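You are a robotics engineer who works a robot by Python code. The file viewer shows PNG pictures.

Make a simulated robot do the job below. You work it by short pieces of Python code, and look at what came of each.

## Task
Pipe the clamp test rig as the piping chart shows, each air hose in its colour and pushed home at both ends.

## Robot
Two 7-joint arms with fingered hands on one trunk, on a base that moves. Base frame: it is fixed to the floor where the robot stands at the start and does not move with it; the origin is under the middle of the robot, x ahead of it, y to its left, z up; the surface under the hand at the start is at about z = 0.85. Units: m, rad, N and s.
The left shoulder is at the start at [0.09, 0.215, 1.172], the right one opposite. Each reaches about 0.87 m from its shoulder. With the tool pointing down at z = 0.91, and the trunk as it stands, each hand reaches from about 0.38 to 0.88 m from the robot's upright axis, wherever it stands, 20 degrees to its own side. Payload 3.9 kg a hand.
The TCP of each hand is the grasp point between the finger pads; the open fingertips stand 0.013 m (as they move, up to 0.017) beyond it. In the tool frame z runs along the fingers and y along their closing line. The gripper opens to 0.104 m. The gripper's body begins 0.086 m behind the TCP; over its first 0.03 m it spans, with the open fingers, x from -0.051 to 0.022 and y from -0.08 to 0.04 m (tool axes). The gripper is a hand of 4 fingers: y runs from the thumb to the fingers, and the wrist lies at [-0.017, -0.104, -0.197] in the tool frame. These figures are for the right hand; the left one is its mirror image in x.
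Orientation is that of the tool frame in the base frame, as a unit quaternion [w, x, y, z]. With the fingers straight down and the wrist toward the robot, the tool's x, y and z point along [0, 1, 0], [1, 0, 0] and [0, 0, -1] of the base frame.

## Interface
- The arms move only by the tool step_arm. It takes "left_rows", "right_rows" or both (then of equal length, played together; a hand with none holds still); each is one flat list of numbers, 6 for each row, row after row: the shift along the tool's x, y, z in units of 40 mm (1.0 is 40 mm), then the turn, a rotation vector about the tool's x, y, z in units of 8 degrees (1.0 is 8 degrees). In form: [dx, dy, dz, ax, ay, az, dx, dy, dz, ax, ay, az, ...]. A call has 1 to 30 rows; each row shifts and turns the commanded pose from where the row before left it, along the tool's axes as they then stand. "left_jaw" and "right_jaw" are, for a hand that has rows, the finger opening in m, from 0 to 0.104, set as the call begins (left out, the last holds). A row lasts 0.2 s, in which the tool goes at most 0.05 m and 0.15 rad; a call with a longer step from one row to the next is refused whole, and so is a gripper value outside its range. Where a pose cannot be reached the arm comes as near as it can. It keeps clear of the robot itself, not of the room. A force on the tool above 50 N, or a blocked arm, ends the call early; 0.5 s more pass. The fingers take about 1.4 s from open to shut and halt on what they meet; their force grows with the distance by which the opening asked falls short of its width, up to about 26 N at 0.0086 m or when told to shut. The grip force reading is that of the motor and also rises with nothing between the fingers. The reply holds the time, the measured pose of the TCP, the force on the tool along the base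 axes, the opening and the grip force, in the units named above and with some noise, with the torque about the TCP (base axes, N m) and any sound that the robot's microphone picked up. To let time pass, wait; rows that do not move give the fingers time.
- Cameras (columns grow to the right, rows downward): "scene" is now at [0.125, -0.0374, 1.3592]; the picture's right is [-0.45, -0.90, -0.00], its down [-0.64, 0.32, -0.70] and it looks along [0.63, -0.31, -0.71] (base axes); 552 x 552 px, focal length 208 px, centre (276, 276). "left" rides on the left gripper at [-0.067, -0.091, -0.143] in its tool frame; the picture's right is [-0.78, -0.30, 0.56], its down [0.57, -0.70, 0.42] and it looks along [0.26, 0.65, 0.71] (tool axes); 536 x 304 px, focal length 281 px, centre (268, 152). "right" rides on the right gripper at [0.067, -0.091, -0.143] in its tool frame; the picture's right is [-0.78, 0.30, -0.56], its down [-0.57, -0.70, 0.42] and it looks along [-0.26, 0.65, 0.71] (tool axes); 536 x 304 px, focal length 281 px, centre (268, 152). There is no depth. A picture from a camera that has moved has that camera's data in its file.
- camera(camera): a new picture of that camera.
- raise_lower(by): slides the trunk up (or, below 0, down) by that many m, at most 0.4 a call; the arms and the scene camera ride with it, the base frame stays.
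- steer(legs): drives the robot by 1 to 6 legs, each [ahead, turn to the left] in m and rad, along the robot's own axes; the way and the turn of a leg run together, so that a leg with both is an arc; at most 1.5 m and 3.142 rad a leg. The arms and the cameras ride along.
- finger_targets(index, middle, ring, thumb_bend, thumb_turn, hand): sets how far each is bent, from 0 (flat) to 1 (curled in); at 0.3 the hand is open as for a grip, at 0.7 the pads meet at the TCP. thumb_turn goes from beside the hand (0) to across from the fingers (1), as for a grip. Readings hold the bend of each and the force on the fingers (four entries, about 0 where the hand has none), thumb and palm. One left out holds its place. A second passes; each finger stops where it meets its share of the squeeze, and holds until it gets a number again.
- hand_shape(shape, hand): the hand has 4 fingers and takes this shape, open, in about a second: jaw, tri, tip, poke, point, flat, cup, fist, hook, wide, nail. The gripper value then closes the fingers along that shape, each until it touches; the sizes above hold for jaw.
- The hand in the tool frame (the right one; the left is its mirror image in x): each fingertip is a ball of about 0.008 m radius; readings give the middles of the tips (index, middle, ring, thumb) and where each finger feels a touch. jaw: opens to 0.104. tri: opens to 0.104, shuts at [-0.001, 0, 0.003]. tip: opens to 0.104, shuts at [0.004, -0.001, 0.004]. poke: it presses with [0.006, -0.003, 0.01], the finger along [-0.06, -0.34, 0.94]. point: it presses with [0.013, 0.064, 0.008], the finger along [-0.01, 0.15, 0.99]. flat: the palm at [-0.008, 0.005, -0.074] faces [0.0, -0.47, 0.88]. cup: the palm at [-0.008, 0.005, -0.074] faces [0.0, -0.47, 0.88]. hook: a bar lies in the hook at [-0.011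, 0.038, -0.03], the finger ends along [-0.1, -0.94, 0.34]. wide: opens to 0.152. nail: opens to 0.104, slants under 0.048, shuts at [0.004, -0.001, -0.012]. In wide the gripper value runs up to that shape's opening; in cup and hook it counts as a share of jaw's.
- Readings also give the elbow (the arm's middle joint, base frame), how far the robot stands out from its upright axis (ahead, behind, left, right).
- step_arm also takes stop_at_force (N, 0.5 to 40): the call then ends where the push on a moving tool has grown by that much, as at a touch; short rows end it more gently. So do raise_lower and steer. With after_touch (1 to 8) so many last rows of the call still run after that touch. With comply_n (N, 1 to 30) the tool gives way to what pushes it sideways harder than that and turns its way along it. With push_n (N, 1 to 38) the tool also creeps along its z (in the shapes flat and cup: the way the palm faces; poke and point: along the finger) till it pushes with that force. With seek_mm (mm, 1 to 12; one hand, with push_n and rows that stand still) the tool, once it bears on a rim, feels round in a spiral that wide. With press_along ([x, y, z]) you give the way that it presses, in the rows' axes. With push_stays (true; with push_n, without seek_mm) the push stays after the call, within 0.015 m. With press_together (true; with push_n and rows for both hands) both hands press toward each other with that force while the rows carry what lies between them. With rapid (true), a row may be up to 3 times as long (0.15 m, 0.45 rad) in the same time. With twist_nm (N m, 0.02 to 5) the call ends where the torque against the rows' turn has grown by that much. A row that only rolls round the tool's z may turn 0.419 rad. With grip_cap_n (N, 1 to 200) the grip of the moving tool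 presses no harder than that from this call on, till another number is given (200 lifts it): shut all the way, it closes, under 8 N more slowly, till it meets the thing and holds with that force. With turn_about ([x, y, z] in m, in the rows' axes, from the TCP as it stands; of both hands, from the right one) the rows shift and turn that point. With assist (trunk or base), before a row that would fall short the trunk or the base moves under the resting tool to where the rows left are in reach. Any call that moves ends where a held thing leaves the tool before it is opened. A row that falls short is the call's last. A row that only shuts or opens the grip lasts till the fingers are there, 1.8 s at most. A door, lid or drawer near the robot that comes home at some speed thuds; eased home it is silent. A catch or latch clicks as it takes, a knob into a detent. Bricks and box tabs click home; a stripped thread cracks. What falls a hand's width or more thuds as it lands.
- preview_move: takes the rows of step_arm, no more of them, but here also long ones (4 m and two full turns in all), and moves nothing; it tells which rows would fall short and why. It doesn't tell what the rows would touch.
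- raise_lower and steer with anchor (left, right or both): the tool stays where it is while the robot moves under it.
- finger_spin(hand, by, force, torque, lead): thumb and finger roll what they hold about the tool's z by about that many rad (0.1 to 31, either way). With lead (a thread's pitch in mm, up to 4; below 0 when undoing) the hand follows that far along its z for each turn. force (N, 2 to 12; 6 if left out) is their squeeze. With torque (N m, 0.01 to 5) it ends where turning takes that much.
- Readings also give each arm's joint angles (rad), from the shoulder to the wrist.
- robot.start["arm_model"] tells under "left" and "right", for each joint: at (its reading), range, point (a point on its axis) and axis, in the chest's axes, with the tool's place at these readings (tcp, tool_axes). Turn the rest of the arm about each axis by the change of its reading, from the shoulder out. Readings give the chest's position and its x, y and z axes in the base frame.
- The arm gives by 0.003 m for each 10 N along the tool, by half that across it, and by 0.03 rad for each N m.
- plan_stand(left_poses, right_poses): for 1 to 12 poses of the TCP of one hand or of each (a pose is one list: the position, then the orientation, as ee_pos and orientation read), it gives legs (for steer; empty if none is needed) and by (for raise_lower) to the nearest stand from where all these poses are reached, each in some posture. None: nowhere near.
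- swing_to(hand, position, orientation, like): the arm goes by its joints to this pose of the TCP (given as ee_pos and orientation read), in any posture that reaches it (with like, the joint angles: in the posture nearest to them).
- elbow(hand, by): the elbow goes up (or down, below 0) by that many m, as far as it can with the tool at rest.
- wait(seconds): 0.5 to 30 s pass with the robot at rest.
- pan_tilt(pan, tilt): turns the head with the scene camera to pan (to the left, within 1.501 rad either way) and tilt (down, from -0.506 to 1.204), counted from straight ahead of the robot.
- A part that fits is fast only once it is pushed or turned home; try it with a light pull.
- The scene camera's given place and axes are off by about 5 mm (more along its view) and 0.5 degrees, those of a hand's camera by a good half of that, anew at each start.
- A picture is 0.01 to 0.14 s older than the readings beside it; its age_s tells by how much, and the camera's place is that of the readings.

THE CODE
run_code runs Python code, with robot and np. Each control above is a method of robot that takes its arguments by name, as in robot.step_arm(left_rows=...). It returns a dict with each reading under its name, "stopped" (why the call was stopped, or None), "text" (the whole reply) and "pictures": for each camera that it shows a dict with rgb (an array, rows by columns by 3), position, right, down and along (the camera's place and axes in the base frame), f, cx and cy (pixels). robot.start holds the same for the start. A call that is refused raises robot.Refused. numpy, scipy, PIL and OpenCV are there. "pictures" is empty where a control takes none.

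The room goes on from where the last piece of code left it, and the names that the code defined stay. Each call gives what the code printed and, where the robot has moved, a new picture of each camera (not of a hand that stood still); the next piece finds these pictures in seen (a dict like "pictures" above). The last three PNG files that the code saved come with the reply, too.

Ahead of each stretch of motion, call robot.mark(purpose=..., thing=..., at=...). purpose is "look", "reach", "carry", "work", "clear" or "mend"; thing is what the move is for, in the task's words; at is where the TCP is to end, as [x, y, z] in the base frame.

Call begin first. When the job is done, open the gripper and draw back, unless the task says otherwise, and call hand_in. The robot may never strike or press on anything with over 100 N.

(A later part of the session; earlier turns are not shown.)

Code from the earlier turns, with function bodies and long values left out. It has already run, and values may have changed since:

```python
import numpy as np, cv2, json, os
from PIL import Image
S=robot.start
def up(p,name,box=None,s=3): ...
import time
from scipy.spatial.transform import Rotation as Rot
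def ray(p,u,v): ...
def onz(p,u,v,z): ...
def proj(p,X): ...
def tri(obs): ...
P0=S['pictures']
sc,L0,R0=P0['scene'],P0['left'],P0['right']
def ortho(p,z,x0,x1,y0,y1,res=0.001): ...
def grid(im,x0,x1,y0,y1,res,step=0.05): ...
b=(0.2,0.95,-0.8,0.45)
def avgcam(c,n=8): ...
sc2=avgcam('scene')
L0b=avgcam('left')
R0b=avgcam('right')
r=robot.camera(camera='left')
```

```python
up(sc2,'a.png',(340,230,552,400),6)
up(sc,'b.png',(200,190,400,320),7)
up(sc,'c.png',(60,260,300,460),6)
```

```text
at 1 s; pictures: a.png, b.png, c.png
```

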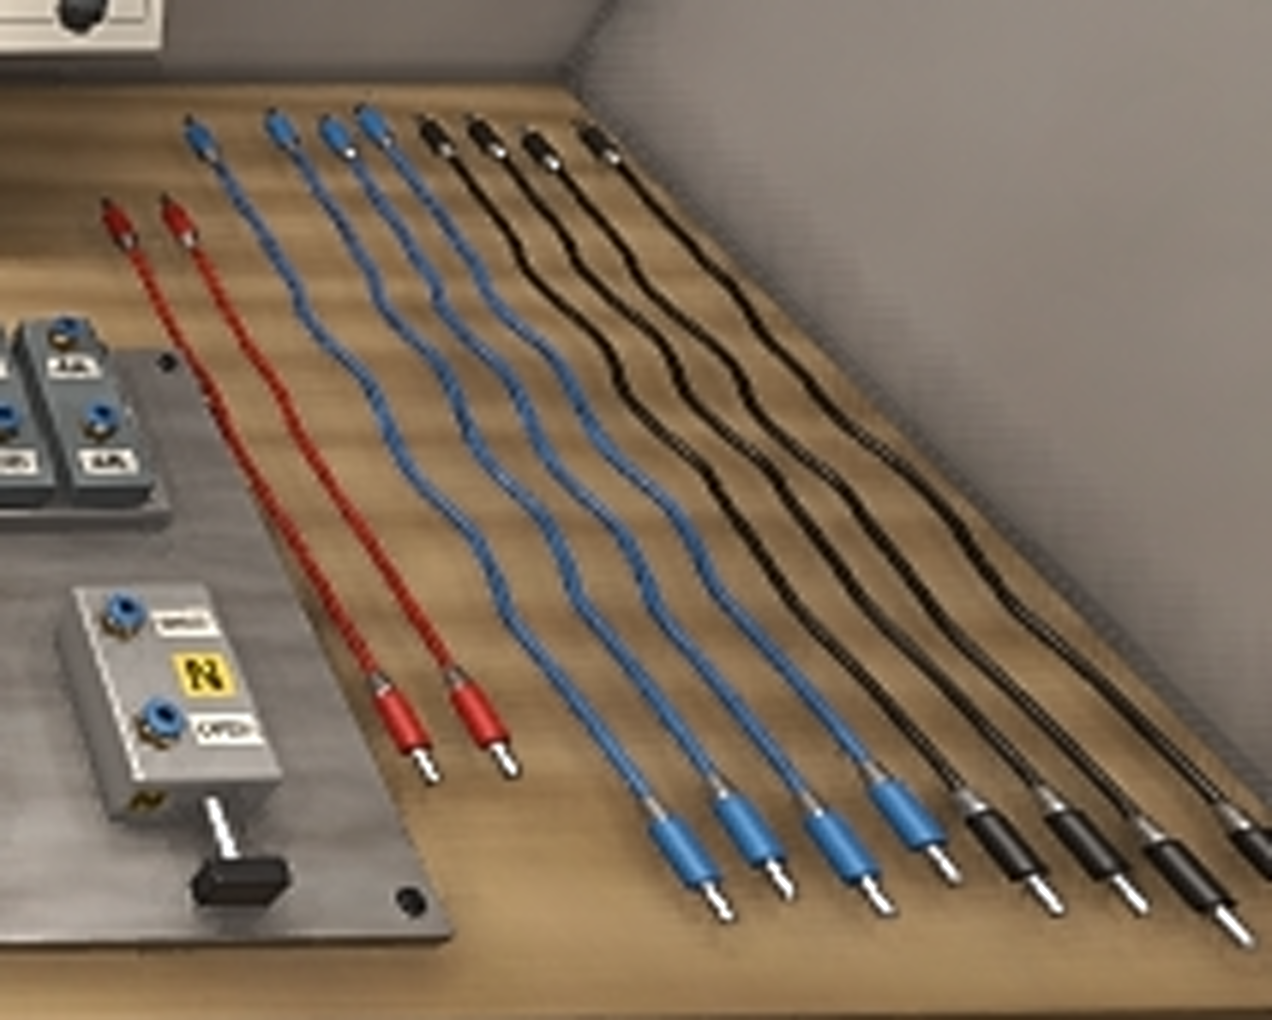

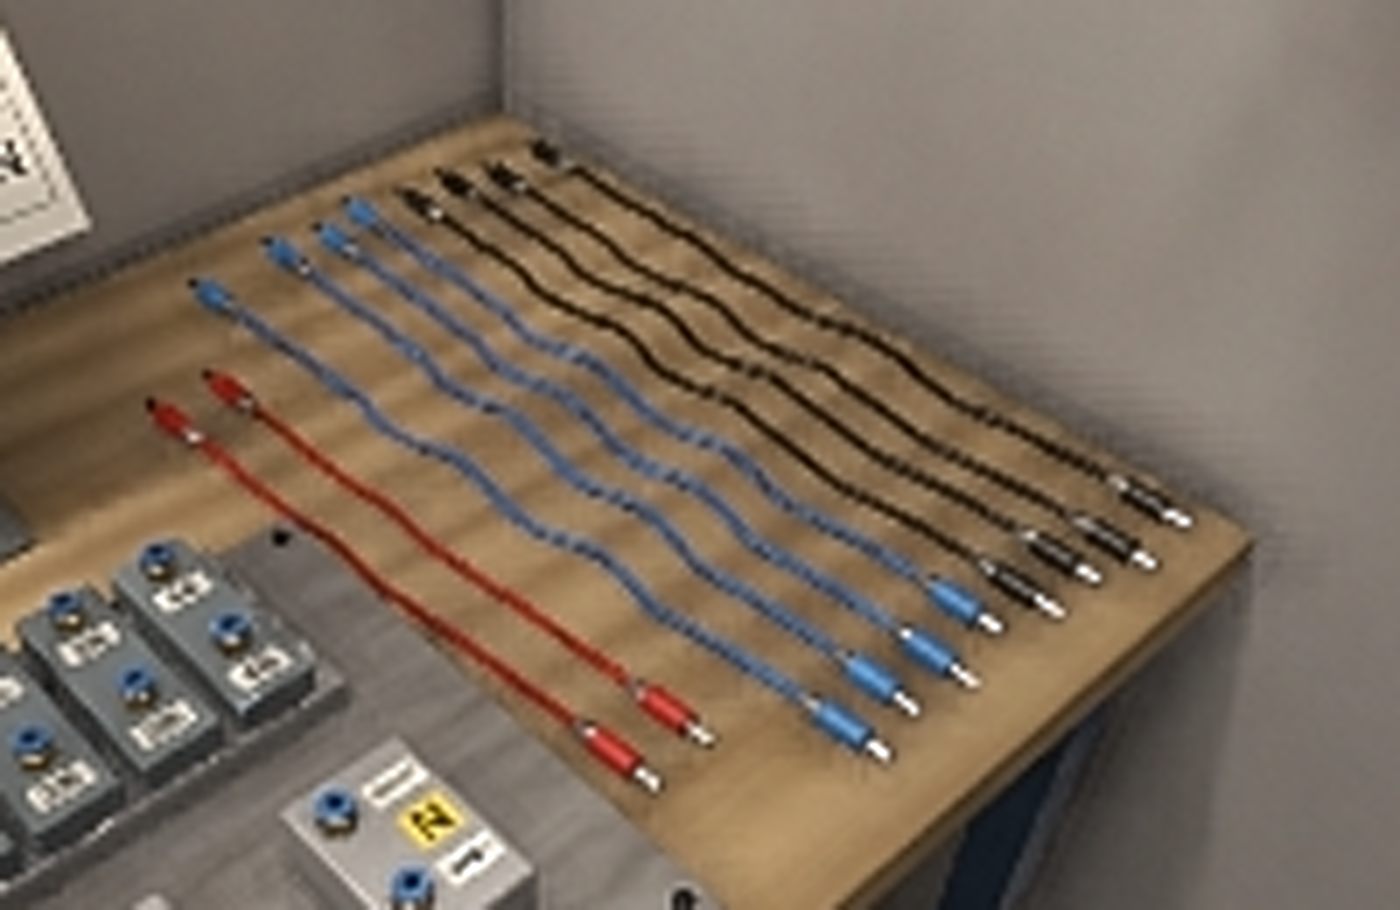

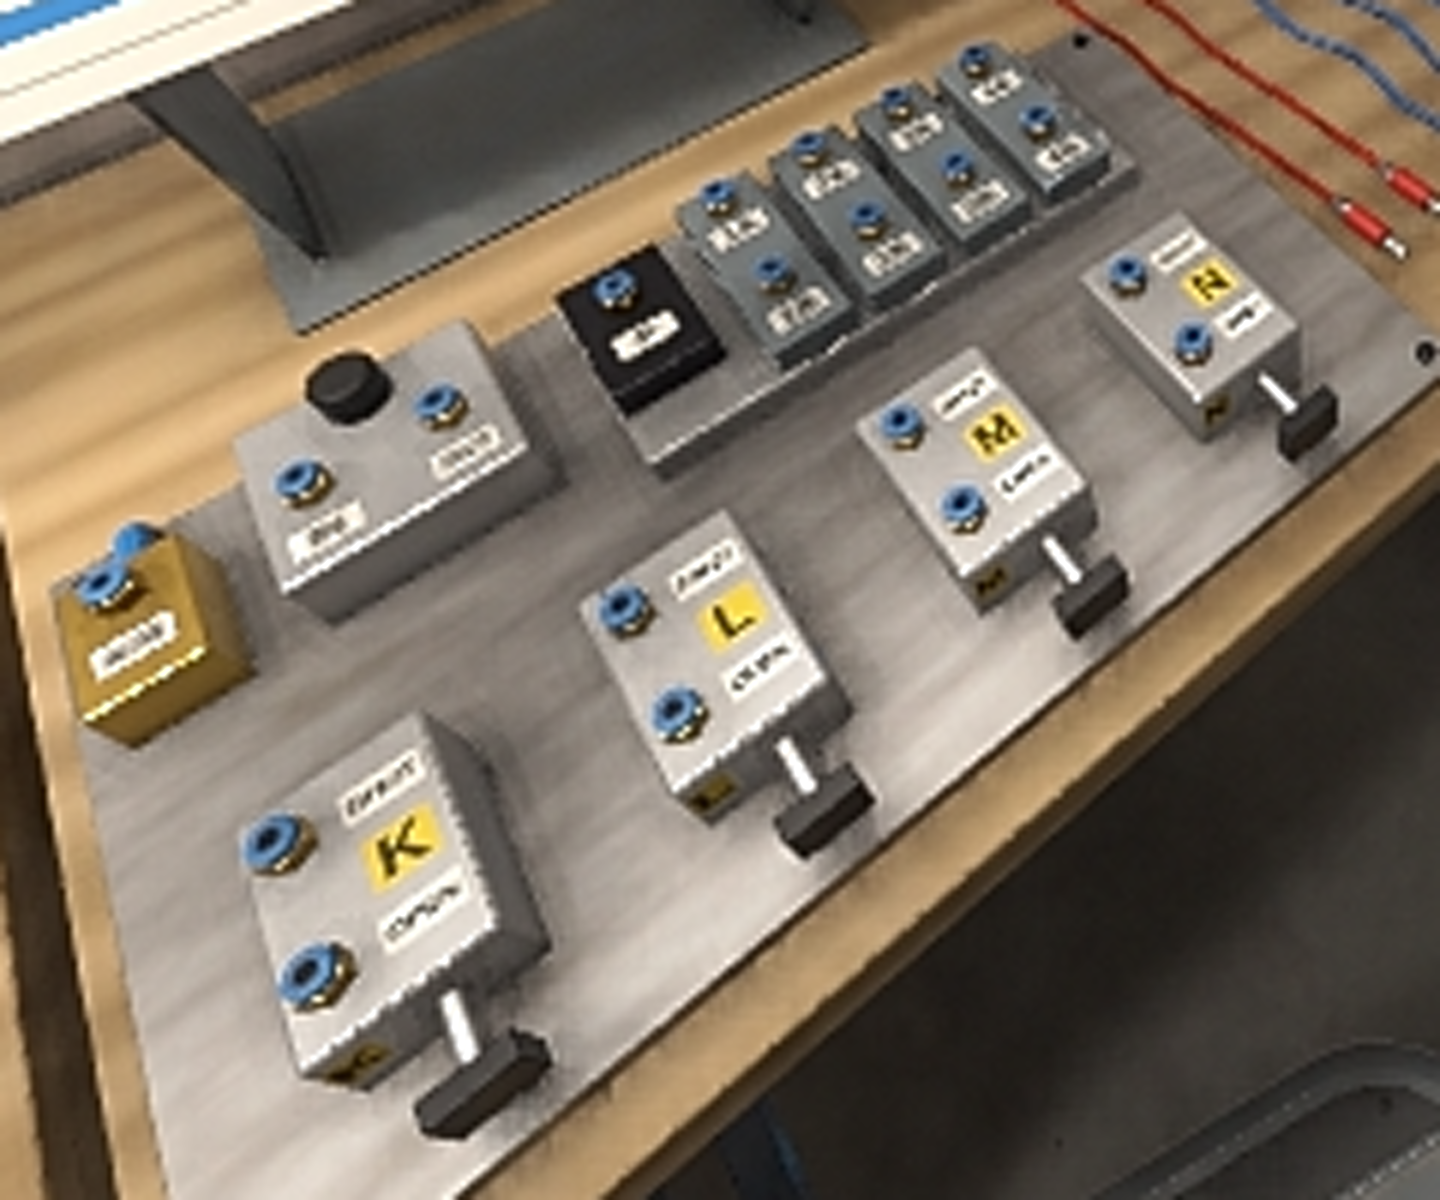

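```python
from scipy.optimize import least_squares
PICS={'s0':('scene',sc),'s2':('scene',sc2),'l0':('left',L0b),'r0':('right',R0b)}
OBS=[]
def addobs(pid,org,s,d,sig=0.5):
    for k,(X,Y) in d.items(): OBS.append((pid,k,org[0]+X/s,org[1]+Y/s,sig))
addobs('s2',(190,265),6,{'AIR':(198,166),'IN':(330,167),'OUT':(434,167),'P':(587,150),'1A':(695,119),'2A':(785,119),'3A':(876,119),'4A':(965,119),'1B':(709,208),'2B':(806,208),'3B':(903,208),'4B':(1000,207),'KS':(211,406),'LS':(485,404),'MS':(756,402),'NS':(1025,400),'KO':(190,516),'LO':(484,513),'MO':(774,510),'NO':(1064,506),'sBR':(1068,152),'sFL':(50,709),'sFR':(1311,690)},0.4)
addobs('s2',(340,230),6,{'r1f':(116,220),'r2f':(177,218),'b1f':(199,137),'b2f':(280,128),'b3f':(337,133),'b4f':(373,123),'k1f':(433,134),'k2f':(484,134),'k3f':(539,146),'k4f':(597,140),'r1n':(401,720),'r2n':(480,713),'b1n':(684,852),'b2n':(749,828),'b3n':(843,846),'b4n':(908,814),'k1n':(1003,845),'k2n':(1085,843),'k3n':(1183,876)},0.5)
addobs('s0',(200,190),7,{'r1f':(170,419),'r2f':(226,388),'b1f':(211,295),'b2f':(283,254),'b3f':(334,237),'b4f':(360,212),'k1f':(417,203),'k2f':(456,184),'k3f':(504,177),'k4f':(546,153),'r1n':(613,752),'r2n':(667,711),'b1n':(843,725),'b2n':(872,679),'b3n':(932,654),'b4n':(956,603),'k1n':(1014,586),'k2n':(1055,555),'k3n':(1108,540),'k4n':(1143,499),'tFR':(1254,538),'tBR':(508,112)},0.5)
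addobs('s0',(60,260),6,{'AIR':(103,582),'IN':(300,478),'OUT':(439,402),'P':(616,285),'1A':(716,192),'2A':(809,145),'3A':(896,100),'4A':(975,58),'1B':(772,270),'2B':(868,216),'3B':(958,166),'4B':(1039,119),'KS':(272,843),'LS':(622,606),'MS':(901,422),'NS':(1127,271),'KO':(309,975),'LO':(676,711),'MO':(963,505),'NO':(1193,339),'sBR':(1080,41),'sFR':(1425,353)},0.4)
addobs('l0',(320,0),4,{'4A':(337,928),'3A':(223,1044),'2A':(112,1157),'4B':(530,1094),'sBR':(481,769),'r1f':(226,563),'r2f':(288,490),'b1f':(207,333),'b2f':(283,228),'b3f':(351,175),'b4f':(377,115),'k1f':(458,57)},0.4)
addobs('r0',(0,0),4,{'sBR':(233,199),'r1f':(383,64),'r2f':(467,106),'b1f':(605,65),'b2f':(708,113),'b3f':(759,152),'b4f':(811,167),'k1f':(858,212),'k2f':(906,238),'k3f':(943,275),'k4f':(1002,302),'r1n':(48,636),'r2n':(170,667),'b1n':(257,864),'b2n':(365,868),'b3n':(455,910),'b4n':(566,903),'k1n':(636,952),'k2n':(718,973),'k3n':(777,1020),'k4n':(866,1028),'tFR':(895,1168),'tBR':(1035,258)},0.6)
CAL={c:np.zeros(6) for c in('scene','left','right')}
def fix(p,c,d=None):
    d=CAL[c] if d is None else d
    R=np.array([p['right'],p['down'],p['along']],float).T
    U,_,Vt=np.linalg.svd(R);R=U@Vt
    R2=R@Rot.from_rotvec(d[3:]).as_matrix()
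    q=dict(p);q['position']=np.array(p['position'])+R@d[:3];q['right'],q['down'],q['along']=R2.T
    return q
plugs=[a+e for a in['r1','r2','b1','b2','b3','b4','k1','k2','k3','k4'] for e in'fn']
GROUPS=[plugs,['1A','2A','3A','4A','1B','2B','3B','4B'],['KS','LS','MS','NS','KO','LO','MO','NO'],['IN','OUT'],['sBR','sFL','sFR'],['tFR','tBR']]
PT={}
def BA(verbose=True,extra=None):
    names=sorted({o[1] for o in OBS}); pids=list(PICS)
    for n in names:
        if n not in PT:
            ob=[(PICS[o[0]][1],o[2],o[3]) for o in OBS if o[1]==n]
            PT[n]=onz(*ob[0],0.89)
    x0=np.r_[np.concatenate([CAL[c] for c in('scene','left','right')]),np.zeros(6*len(pids)),np.concatenate([PT[n] for n in names])]
    idx={n:i for i,n in enumerate(names)}; n0=18+6*len(pids)
    byp={pid:[o for o in OBS if o[0]==pid] for pid in pids}
    def res(x,rep=False):
        cal={c:x[6*i:6*i+6] for i,c in enumerate(('scene','left','right'))}
        X=x[n0:].reshape(-1,3);out=[]
        for j,pid in enumerate(pids):
            c,p=PICS[pid];e=x[18+6*j:24+6*j];q=fix(p,c,cal[c]+e);ob=byp[pid]
            out.append(e/np.r_[[0.0003]*3,[0.001]*3])
            if not ob: continue
            r=proj(q,X[[idx[o[1]] for o in ob]])-np.array([o[2:4] for o in ob])
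            if rep: print(pid,'rms',np.sqrt((r**2).mean()).round(2),[(o[1],rr.round(1)) for o,rr in zip(ob,r) if np.abs(rr).max()>2.5*o[4]])
            out.append((r/np.array([o[4] for o in ob])[:,None]).ravel())
        out.append(cal['scene']/np.r_[0.004,0.004,0.008,[0.007]*3])
        for c in('left','right'): out.append(cal[c]/np.r_[0.0025,0.0025,0.004,[0.004]*3])
        for g in GROUPS:
            z=X[[idx[n] for n in g if n in idx],2]
            if len(z): out.append((z-z.mean())/0.0002)
        if extra: out.append(extra({n:X[i] for n,i in idx.items()},cal))
        return np.concatenate(out)
    s=least_squares(res,x0,x_scale=0.001,loss='soft_l1',f_scale=2)
    x=s.x
    for i,c in enumerate(('scene','left','right')): CAL[c]=x[6*i:6*i+6]
    for n,i in idx.items(): PT[n]=x[n0+3*i:n0+3*i+3]
    if verbose: res(x,True); print(CAL)
    return s
BA()
th=np.arctan2(*(PT['KO']-PT['NO'])[[0,1]]*[-1,1]); print('yaw',th, np.arctan2(*(PT['sFL']-PT['sFR'])[[0,1]]*[-1,1]), np.arctan2(*(PT['tBR']-PT['tFR'])[[1,0]]))
TH=th
def setframe(th):
    global U,V,W,RT
    U=np.array([np.cos(th),np.sin(th),0]);V=np.array([-np.sin(th),np.cos(th),0]);W=np.array([0,0,1.]);RT=np.array([U,V,W]).T
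setframe(TH)
for n in PT: print(n,PT[n],PT[n]@RT)
```

```text
s0 rms 0.13 []
s2 rms 0.17 []
l0 rms 0.12 []
r0 rms 0.18 []
{'scene': array([-0.0065, -0.0005, -0.0032, -0.0131,  0.0005, -0.0041]), 'left': array([0.0002, 0.0014, 0.0014, 0.0021, 0.0001, 0.0008]), 'right': array([ 0.0012,  0.0007, -0.0016,  0.006 ,  0.0039,  0.0002])}
yaw 0.26483814543560424 0.26611104448124034 0.2644958879912212
1A [0.58   0.0465 0.9075] [ 0.5719 -0.1069  0.9075]
1B [0.5229 0.0313 0.9075] [ 0.5128 -0.1067  0.9075]
2A [0.5901 0.0027 0.9075] [ 0.5702 -0.1519  0.9075]
2B [ 0.5345 -0.0137  0.9075] [ 0.5123 -0.1532  0.9075]
3A [ 0.6026 -0.0427  0.9075] [ 0.5704 -0.199   0.9075]
3B [ 0.5461 -0.0589  0.9075] [ 0.5116 -0.1998  0.9075]
4A [ 0.6152 -0.0881  0.9075] [ 0.5707 -0.2461  0.9075]
4B [ 0.5586 -0.104   0.9075] [ 0.5119 -0.2466  0.9075]
AIR [0.4962 0.2839 0.8963] [0.5532 0.1441 0.8963]
IN [0.5065 0.2167 0.9025] [0.5456 0.0766 0.9025]
KO [0.318  0.2021 0.9103] [0.3598 0.1119 0.9103]
KS [0.3631 0.2143 0.9103] [0.4065 0.1118 0.9103]
LO [0.3473 0.0937 0.9103] [ 0.3597 -0.0004  0.9103]
LS [0.393  0.1062 0.9103] [ 0.4071 -0.0004  0.9103]
MO [ 0.3764 -0.0142  0.9103] [ 0.3596 -0.1122  0.9103]
MS [ 0.4218 -0.0019  0.9103] [ 0.4066 -0.1122  0.9103]
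NO [ 0.406  -0.1223  0.9103] [ 0.3598 -0.2243  0.9103]
NS [ 0.4508 -0.1097  0.9103] [ 0.4064 -0.2238  0.9103]
OUT [0.5195 0.1671 0.9025] [0.5451 0.0253 0.9025]
P [0.5512 0.0962 0.9006] [ 0.5572 -0.0515  0.9006]
b1f [ 0.8717 -0.1869  0.8593] [ 0.7924 -0.4086  0.8593]
b1n [ 0.4294 -0.3361  0.8593] [ 0.3265 -0.4368  0.8593]
b2f [ 0.8954 -0.2404  0.8593] [ 0.8012 -0.4664  0.8593]
b2n [ 0.4452 -0.3638  0.8594] [ 0.3344 -0.4677  0.8594]
b3f [ 0.8968 -0.275   0.8593] [ 0.7936 -0.5002  0.8593]
b3n [ 0.4469 -0.3976  0.8593] [ 0.3272 -0.5007  0.8593]
b4f [ 0.9166 -0.3013  0.8593] [ 0.8058 -0.5307  0.8593]
b4n [ 0.4682 -0.4289  0.8593] [ 0.3396 -0.5365  0.8593]
k1f [ 0.9144 -0.3387  0.8593] [ 0.7938 -0.5662  0.8593]
k1n [ 0.4649 -0.4612  0.8593] [ 0.3279 -0.5668  0.8593]
k2f [ 0.9223 -0.3713  0.8593] [ 0.7929 -0.5998  0.8593]
k2n [ 0.4735 -0.4935  0.8593] [ 0.3278 -0.6002  0.8593]
k3f [ 0.9167 -0.4033  0.8593] [ 0.7792 -0.6292  0.8593]
k3n [ 0.4689 -0.5241  0.8593] [ 0.3154 -0.6286  0.8593]
k4f [ 0.9337 -0.4432  0.8593] [ 0.7851 -0.6722  0.8593]
k4n [ 0.4844 -0.5611  0.8593] [ 0.3206 -0.6683  0.8593]
r1f [ 0.7678 -0.131   0.8594] [ 0.7068 -0.3274  0.8594]
r1n [ 0.461  -0.2379  0.8593] [ 0.3826 -0.3502  0.8593]
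r2f [ 0.7799 -0.167   0.8593] [ 0.709  -0.3653  0.8593]
r2n [ 0.4718 -0.2708  0.8593] [ 0.3845 -0.3848  0.8593]
sBR [ 0.6479 -0.1517  0.8646] [ 0.5856 -0.316   0.8646]
sFL [0.2535 0.2383 0.8646] [0.307  0.1636 0.8646]
sFR [ 0.3797 -0.2245  0.8646] [ 0.3076 -0.3161  0.8646]
tBR [ 1.0059 -0.4475  0.8523] [ 0.8537 -0.6952  0.8523]
tFR [ 0.4433 -0.5999  0.8523] [ 0.2708 -0.695   0.8523]
at 1 s; pictures: none, as the robot has not moved
```

```python
F={k:fix(p,c) for k,(c,p) in PICS.items()}
X,e=tri([(F['l0'],320+98/4,497/4),(F['s2'],340+162/6,230+50/6),(F['s0'],200+91/7,190+229/7)]);print('chart LR',X@RT,e)
X,e=tri([(F['s2'],100+374/3,50+566/3),(F['s0'],105/3,100+582/3)]);print('chart LL',X@RT,e)
# chart upper: text points
X,e=tri([(F['l0'],152/2,127/2),(F['s2'],100+683/3,50+310/3)]);print('chart red bar',X@RT,e)
# wall corner
for uv in[(815/3,100+300/3)]: print('wall', onz(F['s0'],*uv,0.852)@RT)
# plug size from right camera
for nm,pts in {'b1n':[(226,940),(240,897),(274,830),(284,806)],'r2n':[(136,735),(152,698),(190,635),(201,613)]}.items():
    Q=np.array([onz(F['r0'],x/4,y/4,0.8593)@RT for x,y in pts]);print(nm,Q)
Q=np.array([onz(F['l0'],320+x/4,y/4,0.8593)@RT for x,y in[(239,467),(263,479),(315,503),(337,514),(281,507),(296,474)]]);print(Q)
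Q=np.array([onz(F['l0'],320+x/4,y/4,0.9075)@RT for x,y in[(500,1094),(560,1094),(513,1094),(547,1094)]]);print(np.linalg.norm(Q[0]-Q[1]),np.linalg.norm(Q[2]-Q[3]))
AM=S['arm_model']
def fk(h,q,chest,full=False):
    m=AM[h];R=np.eye(3);t=np.zeros(3);pts=[];axs=[]
    for i in range(7):
        p=np.array(m['point'][i]);a=np.array(m['axis'][i]);a=a/np.linalg.norm(a)
        pts.append(R@p+t+chest);axs.append(R@a)
        Ri=Rot.from_rotvec(a*(q[i]-m['at'][i])).as_matrix()
        t=R@(p-Ri@p)+t;R=R@Ri
    P=R@np.array(m['tcp'])+t+chest;Rt=R@np.array(m['tool_axes']).T
    return (P,Rt,np.array(pts),np.array(axs)) if full else (P,Rt)
for h in('left','right'):
    P,Rt,pts,axs=fk(h,S[h+'_joint angles'],np.array(S['chest position']),True);print(P,Rt,pts, (pts-P)@Rt, axs@Rt,sep='\n')
```

```text
chart LR [ 0.6565 -0.2884  1.0176] [array([0.4, 0.1]), array([-0.4,  0.1]), array([ 0.1, -0.3])]
chart LL [0.6751 0.1408 1.0066] [array([-0. ,  0.2]), array([-0.1, -0.2])]
chart red bar [ 0.7695 -0.1584  1.2176] [array([0.7, 0.6]), array([ 0.1, -0.3])]
wall [ 0.9075 -0.7365  0.852 ]
b1n [[ 0.3009 -0.4386  0.8593]
 [ 0.315  -0.4365  0.8593]
 [ 0.339  -0.4364  0.8593]
 [ 0.3479 -0.4358  0.8593]]
r2n [[ 0.3582 -0.3867  0.8593]
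 [ 0.3719 -0.385   0.8593]
 [ 0.3977 -0.3847  0.8593]
 [ 0.4069 -0.384   0.8593]]
[[ 0.7327 -0.3637  0.8593]
 [ 0.7206 -0.3643  0.8593]
 [ 0.6964 -0.3662  0.8593]
 [ 0.6864 -0.3666  0.8593]
 [ 0.7059 -0.3581  0.8593]
 [ 0.7112 -0.3725  0.8593]]
0.0130793949508554 0.00741096241370703
[ 0.6048 -0.04    1.1266]
[[ 0.0011  1.     -0.0005]
 [ 1.     -0.0011 -0.0006]
 [-0.0005 -0.0005 -1.    ]]
[[ 0.07    0.1524  1.1481]
 [ 0.0899  0.2143  1.1727]
 [ 0.166   0.2431  1.2027]
 [ 0.3528  0.2824  1.2765]
 [ 0.4295  0.2055  1.3079]
 [ 0.5005 -0.0231  1.3232]
 [ 0.5336 -0.0231  1.2792]]
[[ 0.1919 -0.535  -0.0214]
 [ 0.2538 -0.5152 -0.046 ]
 [ 0.2827 -0.4391 -0.0761]
 [ 0.3221 -0.2524 -0.15  ]
 [ 0.2453 -0.1757 -0.1814]
 [ 0.0167 -0.1044 -0.1966]
 [ 0.0168 -0.0713 -0.1526]]
[[-0.9552  0.0013  0.296 ]
 [-0.2864 -0.2556 -0.9234]
 [-0.3332 -0.8771  0.3461]
 [-0.0088  0.37    0.929 ]
 [ 0.8485 -0.4888  0.2025]
 [ 0.5169  0.6837 -0.5152]
 [-0.     -0.6018 -0.7987]]
[ 0.4141 -0.4677  1.1835]
[[ 0.0001  1.     -0.0002]
 [ 1.     -0.0001 -0.0008]
 [-0.0008 -0.0002 -1.    ]]
[[ 0.07   -0.1547  1.1481]
 [ 0.0723 -0.2241  1.1482]
 [ 0.0775 -0.3073  1.1244]
 [ 0.1082 -0.5069  1.0912]
 [ 0.1747 -0.4998  1.1824]
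 [ 0.3097 -0.4843  1.38  ]
 [ 0.3428 -0.4843  1.3361]]
[[ 0.313  -0.3441  0.0352]
 [ 0.2436 -0.3418  0.0351]
 [ 0.1604 -0.3366  0.059 ]
 [-0.0392 -0.3059  0.0924]
 [-0.0321 -0.2394  0.0012]
 [-0.0167 -0.1045 -0.1965]
 [-0.0167 -0.0714 -0.1526]]
[[-0.9555 -0.0001 -0.2949]
 [-0.0325 -0.9939  0.1052]
 [-0.9591  0.0606  0.2765]
 [-0.218  -0.7808 -0.5855]
 [ 0.3165  0.511  -0.7992]
 [-0.9421  0.2679 -0.2019]
 [-0.      0.6018  0.7986]]
at 1 s; pictures: none, as the robot has not moved
```

```python
robot.mark(purpose="reach",thing="red air hose",at=[0.461,-0.238,0.862])
r=robot.hand_shape(shape='tip',hand='right')
for k in r:
    if k.startswith('right'): print(k,r[k])
LAST=r
```

```text
right_ee_pos [0.4142, -0.467, 1.1829]
right_orientation [0.0, 0.707, 0.707, -0.001]
right_force [0.4, -0.4, -0.5]
right_wrist_torque [-0.01, -0.01, -0.01]
right_opening 0.0981
right_grasp_force 0.1
right_shape tip
right_bend [0.32, 0.92, 0.92, 0.3, 0.98]
right_finger forces [0.0, 0.1, 0.0, 0.1, 0.0, 0.0]
right_fingertips [[0.0124, 0.0581, 0.0027], [-0.0109, -0.0033, -0.0434], [-0.0292, -0.0069, -0.048], [-0.0003, -0.0598, 0.001]]
right_joint angles [0.11, 1.288, 0.806, 2.087, 1.456, -1.908, 0.342]
right_elbow [0.1073, -0.507, 1.0874]
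at 2 s; pictures: scene, right
```

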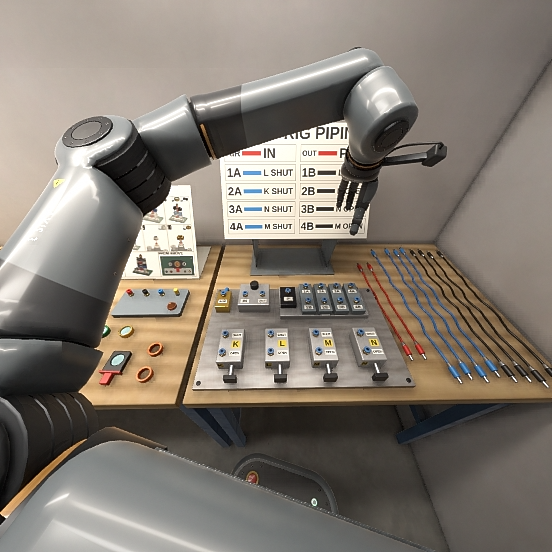

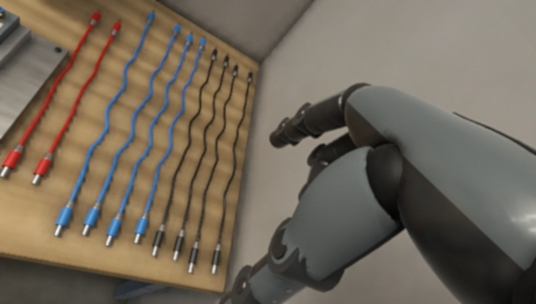

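```python
D=np.deg2rad
PIN={'right':np.array([0.004,-0.001,0.004]),'left':np.array([-0.004,-0.001,0.004])}
SG={'right':1,'left':-1}
def T(u,v,w): return RT@np.array([u,v,w],float)
def q2R(q): return Rot.from_quat([q[1],q[2],q[3],q[0]]).as_matrix()
def R2q(R):
    q=Rot.from_matrix(R).as_quat(); return [float(q[3]),float(q[0]),float(q[1]),float(q[2])]
def hdir(az): return T(np.cos(D(az)),np.sin(D(az)),0)   # azimuth in bench axes, 0=ahead, 90=left
def Rlean(h,az,tilt):
    # tool z points 'tilt' deg from straight down toward azimuth az; tilt>0: ring side low; use neg=index side low via Rpick
    e=hdir(az);b=D(tilt);z=-W*np.cos(b)+e*np.sin(b);x=SG[h]*(e*np.cos(b)+W*np.sin(b))
    return np.array([x,np.cross(z,x),z]).T
def Rpick(h,az,al): return Rlean(h,az+180,-al)   # stem points to az, index side low
def ik(h,P,R,q0,chest,it=80,qref=None,wref=0.0):
    q=np.array(q0,float);rg=np.array(AM[h]['range']);lo,hi=rg[:,0]+0.03,rg[:,1]-0.03
    for _ in range(it):
        p,Rt,pts,axs=fk(h,q,chest,True)
        e=np.r_[P-p,0.25*Rot.from_matrix(R@Rt.T).as_rotvec()]
        J=np.r_[np.cross(axs,p-pts).T,0.25*axs.T]
        free=np.ones(7)
        for k in range(3):
            Jf=J*free;Ji=Jf.T@np.linalg.inv(Jf@Jf.T+1e-4*np.eye(6));dq=Ji@e
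            if qref is not None: dq+=free*((np.eye(7)-Ji@Jf)@(qref-q))*wref
            bad=((q+dq<lo)&(dq<0)|(q+dq>hi)&(dq>0))&(free>0)&((q<=lo+1e-6)|(q>=hi-1e-6))
            if not bad.any():break
            free[bad]=0
        m=np.abs(dq).max()
        if m>0.4:dq*=0.4/m
        q=np.clip(q+dq,lo,hi)
        if np.linalg.norm(e)<1e-4 and m<2e-3:break
    p,Rt=fk(h,q,chest)
    return q,np.linalg.norm(np.r_[P-p,0.25*Rot.from_matrix(R@Rt.T).as_rotvec()])
rng=np.random.default_rng(0)
def ikall(h,P,R,chest,n=25):
    rg=np.array(AM[h]['range']);out=[]
    for _ in range(n):
        q,e=ik(h,P,R,rng.uniform(rg[:,0],rg[:,1])*0.8,chest,60)
        if e<1e-3: out.append(q)
    return out
def margin(h,q):
    rg=np.array(AM[h]['range']);return np.minimum(q-rg[:,0],rg[:,1]-q).min()
CH=np.array(LAST['chest position'])
def show(h,P,R,chest,name=''):
    sol=ikall(h,P,R,chest);sol.sort(key=lambda q:-margin(h,q))
    print(name,h,len(sol),'wrist',((P+R@[-0.017*SG[h],-0.104,-0.197])@RT).round(3))
    got=[]
    for q in sol:
        key=(q[5]>0,)
        if got.count(key)>=2: continue
        got.append(key)
        print('    ',q.round(2),'m %.2f'%margin(h,q),'elbow',(fk(h,q,chest,True)[2][3]@RT).round(2))
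for dz in(0,0.15):
    c=CH+[0,0,dz];print('dz',dz)
    show('right',PT['r1n'],Rpick('right',180,40),c,'r1n')
    show('right',PT['k4n'],Rpick('right',180,45),c,'k4n')
    show('right',PT['1A']+[0,0,0.012],Rlean('right',90,45),c,'1A')
    show('right',PT['4B']+[0,0,0.012],Rlean('right',90,45),c,'4B')
    show('right',PT['IN']+[0,0,0.012],Rlean('right',30,45),c,'IN')
    show('left',PT['KO']+[0,0,0.012],Rlean('left',-90,35),c,'KO')
    show('left',PT['NO']+[0,0,0.012],Rlean('left',-50,35),c,'NO')
```

```text
dz 0
r1n right 3 wrist [ 0.496 -0.246  1.021]
     [ 1.66  0.83 -1.95  1.78  1.74 -1.86  2.24] m 0.15 elbow [ 0.26 -0.41  1.22]
     [ 1.94  0.59 -2.46  1.4  -1.12  1.58 -1.35] m 0.10 elbow [ 0.28 -0.34  1.27]
     [ 1.52  0.83 -1.78  1.39 -1.65  1.97 -1.28] m 0.03 elbow [ 0.25 -0.42  1.18]
k4n right 16 wrist [ 0.448 -0.564  1.011]
     [ 0.79  0.06  0.88  1.02 -1.43 -1.57  0.45] m 0.44 elbow [ 0.23 -0.3   0.96]
     [ 0.79  0.06  0.87  1.02 -1.42 -1.57  0.45] m 0.43 elbow [ 0.23 -0.31  0.96]
     [ 0.54  0.37  0.46  1.38  2.2   1.9  -2.93] m 0.08 elbow [ 0.16 -0.38  0.94]
     [ 1.69  1.04 -2.54  1.01 -1.48  1.42 -1.95] m 0.03 elbow [ 0.2  -0.46  1.23]
1A right 20 wrist [ 0.468 -0.258  1.047]
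     [ 1.44  1.01 -1.78  1.86  0.57 -0.13  2.04] m 0.65 elbow [ 0.21 -0.46  1.18]
     [ 0.56  0.52 -0.61  1.88  0.91 -0.98  0.91] m 0.63 elbow [ 0.16 -0.39  0.95]
     [ 1.94  0.82 -2.15  1.86  2.53  0.14  0.51] m 0.34 elbow [ 0.25 -0.39  1.29]
     [ 0.56  0.44 -0.38  1.55 -2.02  1.02 -2.67] m 0.33 elbow [ 0.16 -0.38  0.94]
4B right 20 wrist [ 0.408 -0.398  1.047]
     [ 1.37  1.39 -1.86  1.88  0.03  0.23  2.4 ] m 0.60 elbow [ 0.12 -0.51  1.2 ]
     [ 0.31  0.73 -0.27  2.01  1.24 -1.08  0.62] m 0.50 elbow [ 0.07 -0.44  0.95]
     [ 1.52  1.38 -1.77  2.02  2.24 -0.19  0.36] m 0.49 elbow [ 0.12 -0.5   1.22]
     [ 1.18  1.38 -1.62  1.81 -0.34  0.3   2.72] m 0.28 elbow [ 0.11 -0.52  1.17]
IN right 15 wrist [0.363 0.091 1.042]
     [ 1.96  0.06 -1.75  1.45 -2.17  1.35 -0.08] m 0.47 elbow [ 0.31 -0.18  1.24]
     [ 0.63 -0.18 -1.14  1.51 -0.45 -1.65  2.31] m 0.22 elbow [ 0.19 -0.19  0.92]
     [ 1.49  0.13 -1.38  1.53 -2.65  1.63 -0.38] m 0.21 elbow [ 0.32 -0.24  1.13]
     [ 0.45 -0.3  -1.04  1.47 -0.67 -1.55  2.17] m 0.10 elbow [ 0.16 -0.15  0.91]
KO left 0 wrist [0.256 0.239 1.074]
NO left 11 wrist [ 0.199 -0.194  1.074]
     [ 2.25  0.14 -1.82  1.81 -1.74  1.41  0.15] m 0.54 elbow [0.32 0.01 1.32]
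     [ 1.99  0.21 -1.67  1.83 -1.95  1.64  0.08] m 0.37 elbow [0.37 0.03 1.27]
     [ 1.89  0.25 -1.76  2.18  1.1  -1.74 -2.76] m 0.25 elbow [0.39 0.05 1.24]
     [ 1.79  0.26 -1.73  2.17  1.03 -1.82 -2.8 ] m 0.19 elbow [0.4  0.06 1.22]
dz 0.15
r1n right 12 wrist [ 0.496 -0.246  1.021]
     [ 1.12  0.65 -1.68  1.45  1.3  -1.91  2.2 ] m 0.09 elbow [ 0.24 -0.4   1.21]
     [ 0.42 -0.32  0.15  1.04 -1.11 -1.93  1.13] m 0.08 elbow [ 0.16 -0.17  1.06]
     [ 1.07  0.61 -1.45  1.07 -2.1   1.95 -1.36] m 0.06 elbow [ 0.24 -0.4   1.2 ]
     [ 1.59  0.36 -2.52  1.05 -1.1   1.43 -1.34] m 0.04 elbow [ 0.31 -0.31  1.3 ]
k4n right 13 wrist [ 0.448 -0.564  1.011]
     [ 0.68  0.22  0.6   0.55 -1.12 -1.48  0.88] m 0.52 elbow [ 0.2  -0.34  1.1 ]
     [ 1.09  0.85 -1.83  0.55 -1.91  1.44 -1.98] m 0.52 elbow [ 0.21 -0.45  1.22]
     [ 0.68  0.22  0.62  0.55 -1.13 -1.48  0.88] m 0.52 elbow [ 0.2  -0.34  1.1 ]
     [ 1.01  0.87 -1.55  0.57 -2.15  1.51 -2.  ] m 0.50 elbow [ 0.19 -0.45  1.21]
1A right 17 wrist [ 0.468 -0.258  1.047]
     [ 0.89  0.76 -1.42  1.6   0.76 -0.2   1.41] m 0.91 elbow [ 0.19 -0.44  1.18]
     [ 0.84  0.75 -1.34  1.61  0.83 -0.25  1.29] m 0.90 elbow [ 0.19 -0.43  1.17]
     [ 1.44  0.7  -1.91  1.56  2.61  0.12  0.08] m 0.26 elbow [ 0.27 -0.4   1.3 ]
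     [ 0.94  0.75 -1.48  1.33 -0.75  0.15  2.95] m 0.06 elbow [ 0.2  -0.43  1.18]
4B right 19 wrist [ 0.408 -0.398  1.047]
     [ 0.82  1.11 -1.49  1.57 -0.09  0.24  2.22] m 0.78 elbow [ 0.12 -0.5   1.22]
     [ 0.35  0.87 -0.67  1.76  1.4  -0.61  0.4 ] m 0.75 elbow [ 0.07 -0.46  1.12]
     [ 0.46  0.97 -0.83  1.77  1.49 -0.49  0.43] m 0.74 elbow [ 0.08 -0.48  1.15]
     [ 0.73  1.08 -1.36  1.51 -0.38  0.29  2.44] m 0.56 elbow [ 0.11 -0.49  1.2 ]
IN right 17 wrist [0.363 0.091 1.042]
     [ 1.52 -0.12 -1.81  1.19 -2.56  1.34 -0.07] m 0.28 elbow [ 0.31 -0.17  1.25]
     [ 0.58 -0.12 -1.33  1.21 -0.46 -1.39  2.63] m 0.28 elbow [ 0.18 -0.2   1.06]
     [ 1.55 -0.13 -1.83  1.19 -2.52  1.33 -0.05] m 0.27 elbow [ 0.31 -0.17  1.26]
     [ 0.32 -0.26 -1.1   1.15 -0.79 -1.25  2.45] m 0.14 elbow [ 0.13 -0.16  1.04]
KO left 8 wrist [0.256 0.239 1.074]
     [-0.9   0.7   0.07  2.29 -2.15  0.5  -2.77] m 0.22 elbow [-0.03  0.41  1.16]
     [-0.89 -0.07  0.22  2.3  -2.18  0.98  2.89] m 0.11 elbow [-0.09  0.21  1.09]
     [-0.32  1.69 -0.89  2.33 -1.01 -0.52  2.97] m 0.03 elbow [0.19 0.48 1.31]
     [-0.92  0.79 -0.28  2.48  0.11 -0.48  1.12] m 0.03 elbow [-0.03  0.42  1.17]
NO left 15 wrist [ 0.199 -0.194  1.074]
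     [ 1.73 -0.05 -1.91  1.59 -2.16  1.54  0.21] m 0.35 elbow [ 0.36 -0.01  1.31]
     [ 1.47  0.05 -1.75  1.63 -2.42  1.72  0.05] m 0.29 elbow [0.38 0.03 1.26]
     [-0.08 -0.16 -1.15  1.58 -0.98 -1.54  2.25] m 0.25 elbow [0.1  0.13 1.02]
     [ 0.27  0.01 -1.34  1.64 -0.61 -1.78  2.47] m 0.23 elbow [0.2  0.15 1.02]
at 2 s; pictures: none, as the robot has not moved
```

```python
# analytic-like enumeration along the elbow circle
def selfmotion(h,P,R,chest,seeds=8):
    rg=np.array(AM[h]['range']);out=[]
    for q in ikall(h,P,R,chest,seeds):
        if any(np.abs(q-o).max()<0.25 for o in out): continue
        out.append(q)
        for sgn in(1,-1):
            qq=q.copy();prev=None
            for k in range(40):
                p,Rt,pts,axs=fk(h,qq,chest,True);J=np.r_[np.cross(axs,p-pts).T,axs.T]
                n=np.linalg.svd(J)[2][-1]
                if prev is None: n=n*sgn
                elif n@prev<0:n=-n
                prev=n;q2,e=ik(h,P,R,qq+0.25*n,chest,8)
                if e>1e-3 or np.abs(q2-qq).max()<0.04:break
                qq=q2;out.append(qq)
    return out
def best(h,P,R,chest,f=lambda q:True):
    s=[q for q in selfmotion(h,P,R,chest) if f(q)]
    if not s: return None
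    return max(s,key=lambda q:margin(h,q))
t0=time.time()
for dz in(0.12,0.2,0.28):
    c=CH+[0,0,dz];print('dz',dz)
    for n,al in(('r1n',38),('r2n',42),('b1n',45),('b4n',45),('k4n',45)):
        R=Rpick('right',180,al);q=best('right',PT[n]-R@PIN['right'],R,c,lambda q:q[5]<0)
        print(n,None if q is None else (q.round(2),round(margin('right',q),2),(fk('right',q,c,True)[2][3]@RT).round(2)))
    for n,h,az,b in(('1A','right',90,45),('P','right',70,48),('IN','right',30,50),('KO','left',-100,35),('KS','left',-100,35),('AIR','left',-90,35),('LO','left',-90,35),('NO','left',-50,35),('MO','left',-50,35)):
        R=Rlean(h,az,b);q=best(h,PT[n]+[0,0,0.013]-R@PIN[h],R,c,lambda q:(q[5]<0)==(h=='right'))
        print(n,None if q is None else (q.round(2),round(margin(h,q),2),(fk(h,q,c,True)[2][3]@RT).round(2)))
print(time.time()-t0)
```

```text
dz 0.12
r1n (array([ 1.51,  0.64, -2.07,  1.6 ,  1.66, -1.65,  2.27]), np.float64(0.35), array([ 0.28, -0.38,  1.28]))
r2n (array([ 1.51,  0.64, -2.13,  1.5 ,  1.69, -1.65,  2.14]), np.float64(0.36), array([ 0.28, -0.38,  1.28]))
b1n (array([ 1.52,  0.8 , -2.22,  1.67,  1.62, -1.6 ,  2.13]), np.float64(0.34), array([ 0.25, -0.42,  1.29]))
b4n (array([ 1.4 ,  0.91, -2.16,  1.46,  1.47, -1.59,  1.89]), np.float64(0.4), array([ 0.22, -0.45,  1.27]))
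k4n (array([ 0.73,  0.12,  0.89,  0.71, -1.4 , -1.45,  0.74]), np.float64(0.52), array([ 0.21, -0.32,  1.07]))
1A (array([ 1.08,  0.84, -1.64,  1.6 ,  0.29, -0.06,  2.05]), np.float64(0.92), array([ 0.21, -0.45,  1.2 ]))
P (array([ 0.61,  0.62, -1.22,  1.74, -0.03, -0.59,  2.09]), np.float64(0.78), array([ 0.15, -0.4 ,  1.07]))
IN (array([ 0.54, -0.08, -1.31,  1.33, -0.55, -1.4 ,  2.64]), np.float64(0.32), array([ 0.17, -0.21,  1.02]))
KO (array([-0.92,  1.34,  0.1 ,  2.29, -1.86,  0.2 , -2.64]), np.float64(0.22), array([0.09, 0.49, 1.24]))
KS (array([-0.71,  1.4 , -0.02,  2.19, -1.76,  0.22, -2.64]), np.float64(0.33), array([0.13, 0.49, 1.24]))
AIR (array([ 0.77,  1.68, -1.43,  1.86, -1.96,  0.01, -1.93]), np.float64(0.65), array([0.27, 0.45, 1.3 ]))
LO (array([-0.81,  0.09, -0.11,  2.45, -2.62,  0.9 , -2.87]), np.float64(0.07), array([-0.07,  0.25,  1.05]))
NO None
MO (array([ 0.05,  0.35, -1.  ,  2.33,  2.52,  1.8 , -1.14]), np.float64(0.18), array([0.17, 0.26, 0.99]))
dz 0.2
r1n (array([ 1.38,  0.46, -2.17,  1.34,  1.66, -1.53,  2.23]), np.float64(0.4), array([ 0.29, -0.35,  1.3 ]))
r2n (array([ 1.29,  0.49, -2.1 ,  1.23,  1.59, -1.61,  2.09]), np.float64(0.4), array([ 0.28, -0.36,  1.28]))
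b1n (array([ 0.34, -0.17,  0.19,  1.02, -1.05, -1.82,  1.05]), np.float64(0.19), array([ 0.14, -0.22,  1.09]))
b4n (array([ 1.14,  0.76, -2.02,  1.17,  1.35, -1.56,  1.84]), np.float64(0.44), array([ 0.22, -0.43,  1.27]))
k4n (array([ 0.97,  0.74, -1.89,  0.69,  1.24, -1.41,  1.47]), np.float64(0.59), array([ 0.2 , -0.43,  1.23]))
1A (array([ 0.86,  0.68, -1.47,  1.45,  0.75, -0.1 ,  1.38]), np.float64(1.06), array([ 0.2 , -0.42,  1.21]))
P (array([ 0.47,  0.46, -1.16,  1.47, -0.2 , -0.42,  2.07]), np.float64(0.87), array([ 0.13, -0.36,  1.11]))
IN (array([ 1.35, -0.16, -2.19,  1.26,  0.42, -1.34, -2.76]), np.float64(0.24), array([ 0.29, -0.18,  1.25]))
KO (array([-0.6 ,  1.33, -0.32,  2.1 , -2.13,  0.08, -2.43]), np.float64(0.41), array([0.12, 0.48, 1.29]))
KS (array([-0.34,  1.41, -0.51,  2.01, -1.95,  0.05, -2.49]), np.float64(0.51), array([0.17, 0.48, 1.29]))
AIR (array([ 1.31,  1.38, -2.19,  1.95,  2.46,  0.44,  0.08]), np.float64(0.38), array([0.35, 0.39, 1.38]))
LO (array([-0.88, -0.22, -0.08,  2.17, -2.48,  0.79,  2.89]), np.float64(0.11), array([-0.08,  0.16,  1.14]))
NO (array([ 0.03, -0.03, -1.02,  1.79,  2.32,  1.57, -1.05]), np.float64(0.37), array([0.14, 0.16, 1.06]))
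MO (array([ 1.68,  0.02, -2.13,  1.85, -2.28,  1.51,  0.5 ]), np.float64(0.42), array([0.38, 0.01, 1.35]))
dz 0.28
r1n (array([ 1.09,  0.3 , -2.04,  0.94,  1.47, -1.55,  2.11]), np.float64(0.46), array([ 0.26, -0.32,  1.29]))
r2n (array([ 1.05,  0.23, -2.1 ,  0.71,  1.53, -1.55,  1.92]), np.float64(0.46), array([ 0.26, -0.3 ,  1.28]))
b1n (array([ 1.08,  0.47, -2.14,  1.03,  1.49, -1.5 ,  2.  ]), np.float64(0.43), array([ 0.25, -0.37,  1.3 ]))
b4n (array([ 0.91,  0.42, -1.98,  0.56,  1.34, -1.45,  1.65]), np.float64(0.52), array([ 0.22, -0.35,  1.26]))
k4n None
1A (array([ 0.89,  0.51, -1.48,  1.18,  1.91, -0.07,  0.23]), np.float64(0.91), array([ 0.22, -0.38,  1.27]))
P (array([ 0.37,  0.26, -1.04,  1.09, -0.51, -0.17,  2.18]), np.float64(0.66), array([ 0.12, -0.31,  1.17]))
IN None
KO (array([-0.58,  0.95, -0.54,  1.86, -0.79,  0.01,  2.11]), np.float64(0.57), array([0.07, 0.44, 1.28]))
KS (array([-0.41,  1.02, -0.62,  1.79, -0.73,  0.01,  2.19]), np.float64(0.72), array([0.11, 0.44, 1.27]))
AIR (array([-0.03,  1.  , -0.76,  1.46, -0.49,  0.02,  2.24]), np.float64(0.76), array([0.2 , 0.42, 1.25]))
LO (array([-0.62,  0.4 , -0.28,  1.93, -2.61,  0.4 , -2.68]), np.float64(0.26), array([-0.  ,  0.33,  1.2 ]))
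NO (array([ 1.24, -0.13, -1.96,  1.28, -2.57,  1.54,  0.1 ]), np.float64(0.27), array([0.34, 0.02, 1.31]))
MO (array([-0.26,  0.21, -0.89,  1.91,  2.28,  1.26, -1.01]), np.float64(0.58), array([0.08, 0.25, 1.15]))
12.244835615158081
at 2 s; pictures: none, as the robot has not moved
```

```python
from scipy.spatial.transform import Slerp, RotationSpline
from scipy.interpolate import CubicSpline, PchipInterpolator
def pose(h,r=None):
    r=r or LAST; return np.array(r[h+'_ee_pos'],float),q2R(r[h+'_orientation'])
def dense(start,wps,n=400):
    # smooth curve from start through/near waypoints (quadratic-rounded corners)
    Ps=[start[0]]+[np.array(w[0],float) for w in wps];Rs=[start[1]]+[w[1] for w in wps]
    L=[max(np.linalg.norm(Ps[i+1]-Ps[i])/0.05,Rot.from_matrix(Rs[i+1]@Rs[i].T).magnitude()/0.15,1e-3) for i in range(len(wps))]
    s=np.r_[0,np.cumsum(L)];ss=np.linspace(0,s[-1],n)
    P=np.stack([np.interp(ss,s,[p[k] for p in Ps]) for k in range(3)],1)
    Q=Slerp(s,Rot.from_matrix(Rs))(ss).as_quat()
    for i in range(1,n):
        if Q[i]@Q[i-1]<0:Q[i]=-Q[i]
    if len(wps)>1:
        k=int(min(0.8,0.5*min(L))/s[-1]*n)
        if k>=1:
            def sm(A):
                B=np.r_[2*A[0]-A[k:0:-1],A,2*A[-1]-A[-2:-k-2:-1]]
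                return np.stack([np.convolve(B[:,j],np.ones(2*k+1)/(2*k+1),'valid') for j in range(A.shape[1])],1)
            P=sm(P);Q=sm(Q)
    return P,Rot.from_quat(Q)
def cost(P,Rr,v,w):
    return np.r_[0,np.cumsum(np.maximum(np.linalg.norm(np.diff(P,axis=0),axis=1)/v,(Rr[1:]*Rr[:-1].inv()).magnitude()/w)+1e-9)]
def profile(n):
    w=np.ones(n)
    for i,f in enumerate((0.35,0.7)):
        if n>2*i+1: w[i]=min(w[i],f);w[-1-i]=min(w[-1-i],f)
    return w
def nrows(c):
    n=1
    while profile(n).sum()<c: n+=1
    return n
def sample(P,Rr,c,n):
    w=profile(n);t=np.cumsum(w)/w.sum()*c[-1];t[-1]=c[-1]
    Ps=np.stack([np.interp(t,c,P[:,k]) for k in range(3)],1);Rs=Slerp(c,Rr)(np.clip(t,0,c[-1])).as_matrix()
    return list(zip(Ps,Rs))
def torows(start,seq):
    p,R=start;rows=[]
    for P,Rn in seq:
        rows+=list(R.T@(P-p)/0.04)+list(Rot.from_matrix(R.T@Rn).as_rotvec()/D(8));p,R=P,Rn
    return [float(x) for x in rows]
def plan(v=0.042,w=0.135,nmin=1,**hands):
    ds={h:dense(pose(h),wps) for h,wps in hands.items() if wps}
    cs={h:cost(*d,v,w) for h,d in ds.items()}
    n=max([nrows(c[-1]) for c in cs.values()]+[nmin])
    return {h:sample(*ds[h],cs[h],n) for h in ds}
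def rep(r,hands=('left','right')):
    print('t',r.get('t'),'stopped',r.get('stopped'))
    for h in hands:
        p,R=pose(h,r)
        print(' ',h,'pinch',(p+R@PIN[h])@RT,'F',r[h+'_force'],'open',r[h+'_opening'],'grip',r[h+'_grasp_force'],'q',r[h+'_joint angles'])
    for l in r['text'].split('\n'):
        k=l.split(':')[0]
        if not(k.startswith('left_') or k.startswith('right_') or k in('t','trunk travel left (down, up)','robot x, y, heading','stands out','chest position','chest axes','head pan, tilt')): print('  >',l)
def did(r,quiet=False,hands=('left','right')):
    global LAST
    LAST=r
    if not quiet: rep(r,hands)
    return r
def run(seqs,hold=0,quiet=False,**kw):
    rows={h:torows(pose(h),s)+[0.]*6*hold for h,s in seqs.items()}
    n=len(next(iter(rows.values())))//6;i=0
    while i<n:
        m=min(30,n-i)
        r=did(robot.step_arm(**{h+'_rows':x[6*i:6*(i+m)] for h,x in rows.items()},**kw),True);i+=m
        if r['stopped']:break
    if not quiet:
        rep(r,tuple(seqs))
        for h,s in seqs.items():
            p,R=pose(h);print('  err',h,((p-s[-1][0])@RT*1000).round(1),'mm',np.rad2deg(Rot.from_matrix(R@s[-1][1].T).magnitude()).round(2),'deg')
    return r
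def prev(seqs):
    rows={h+'_rows':torows(pose(h),s)[:180] for h,s in seqs.items()}
    r=robot.preview_move(**rows);print(len(next(iter(seqs.values()))),'rows:',r['text']);return r
def at(h,X,R): return (np.array(X,float)-R@PIN[h],R)
robot.mark(purpose="reach",thing="red air hose",at=[0.472,-0.271,0.862])
did(robot.raise_lower(by=0.2))
did(robot.pan_tilt(pan=-0.25,tilt=1.0),True)
CH=np.array(LAST['chest position']);print(CH,LAST['robot x, y, heading'])
Rg=Rpick('right',180,42)
pre=at('right',PT['r2n']+[0,0,0.06]+0.02*U,Rg)
Lw=at('left',T(0.46,0.10,1.10),Rlean('left',-70,35))
sq=plan(right=[pre],left=[Lw]);prev(sq)
```

```text
t 5.4 stopped None
  left pinch [ 0.5715 -0.1994  1.3209] F [0.3, 0.3, -0.5] open 0.1037 grip 0.0 q [1.833, 0.733, -1.253, 1.347, -1.799, 1.44, -2.117]
  right pinch [ 0.278  -0.5557  1.3775] F [0.6, -0.2, 0.9] open 0.098 grip 0.0 q [0.115, 1.293, 0.805, 2.08, 1.459, -1.909, 0.342]
[ 0.0001 -0.0004  1.345 ] [0.0022, -0.0019, 0.003]
14 rows: every row is in reach
left fingertips at the last pose, as now bent (base frame): [[0.469, 0.247, 1.105], [0.459, 0.262, 1.091], [0.446, 0.28, 1.08], [0.365, 0.187, 1.1]]
right fingertips at the last pose, as now bent (base frame): [[0.512, -0.319, 0.914], [0.51, -0.257, 0.966], [0.502, -0.255, 0.985], [0.474, -0.207, 0.924]]
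at 7 s; pictures: scene, right, left
```

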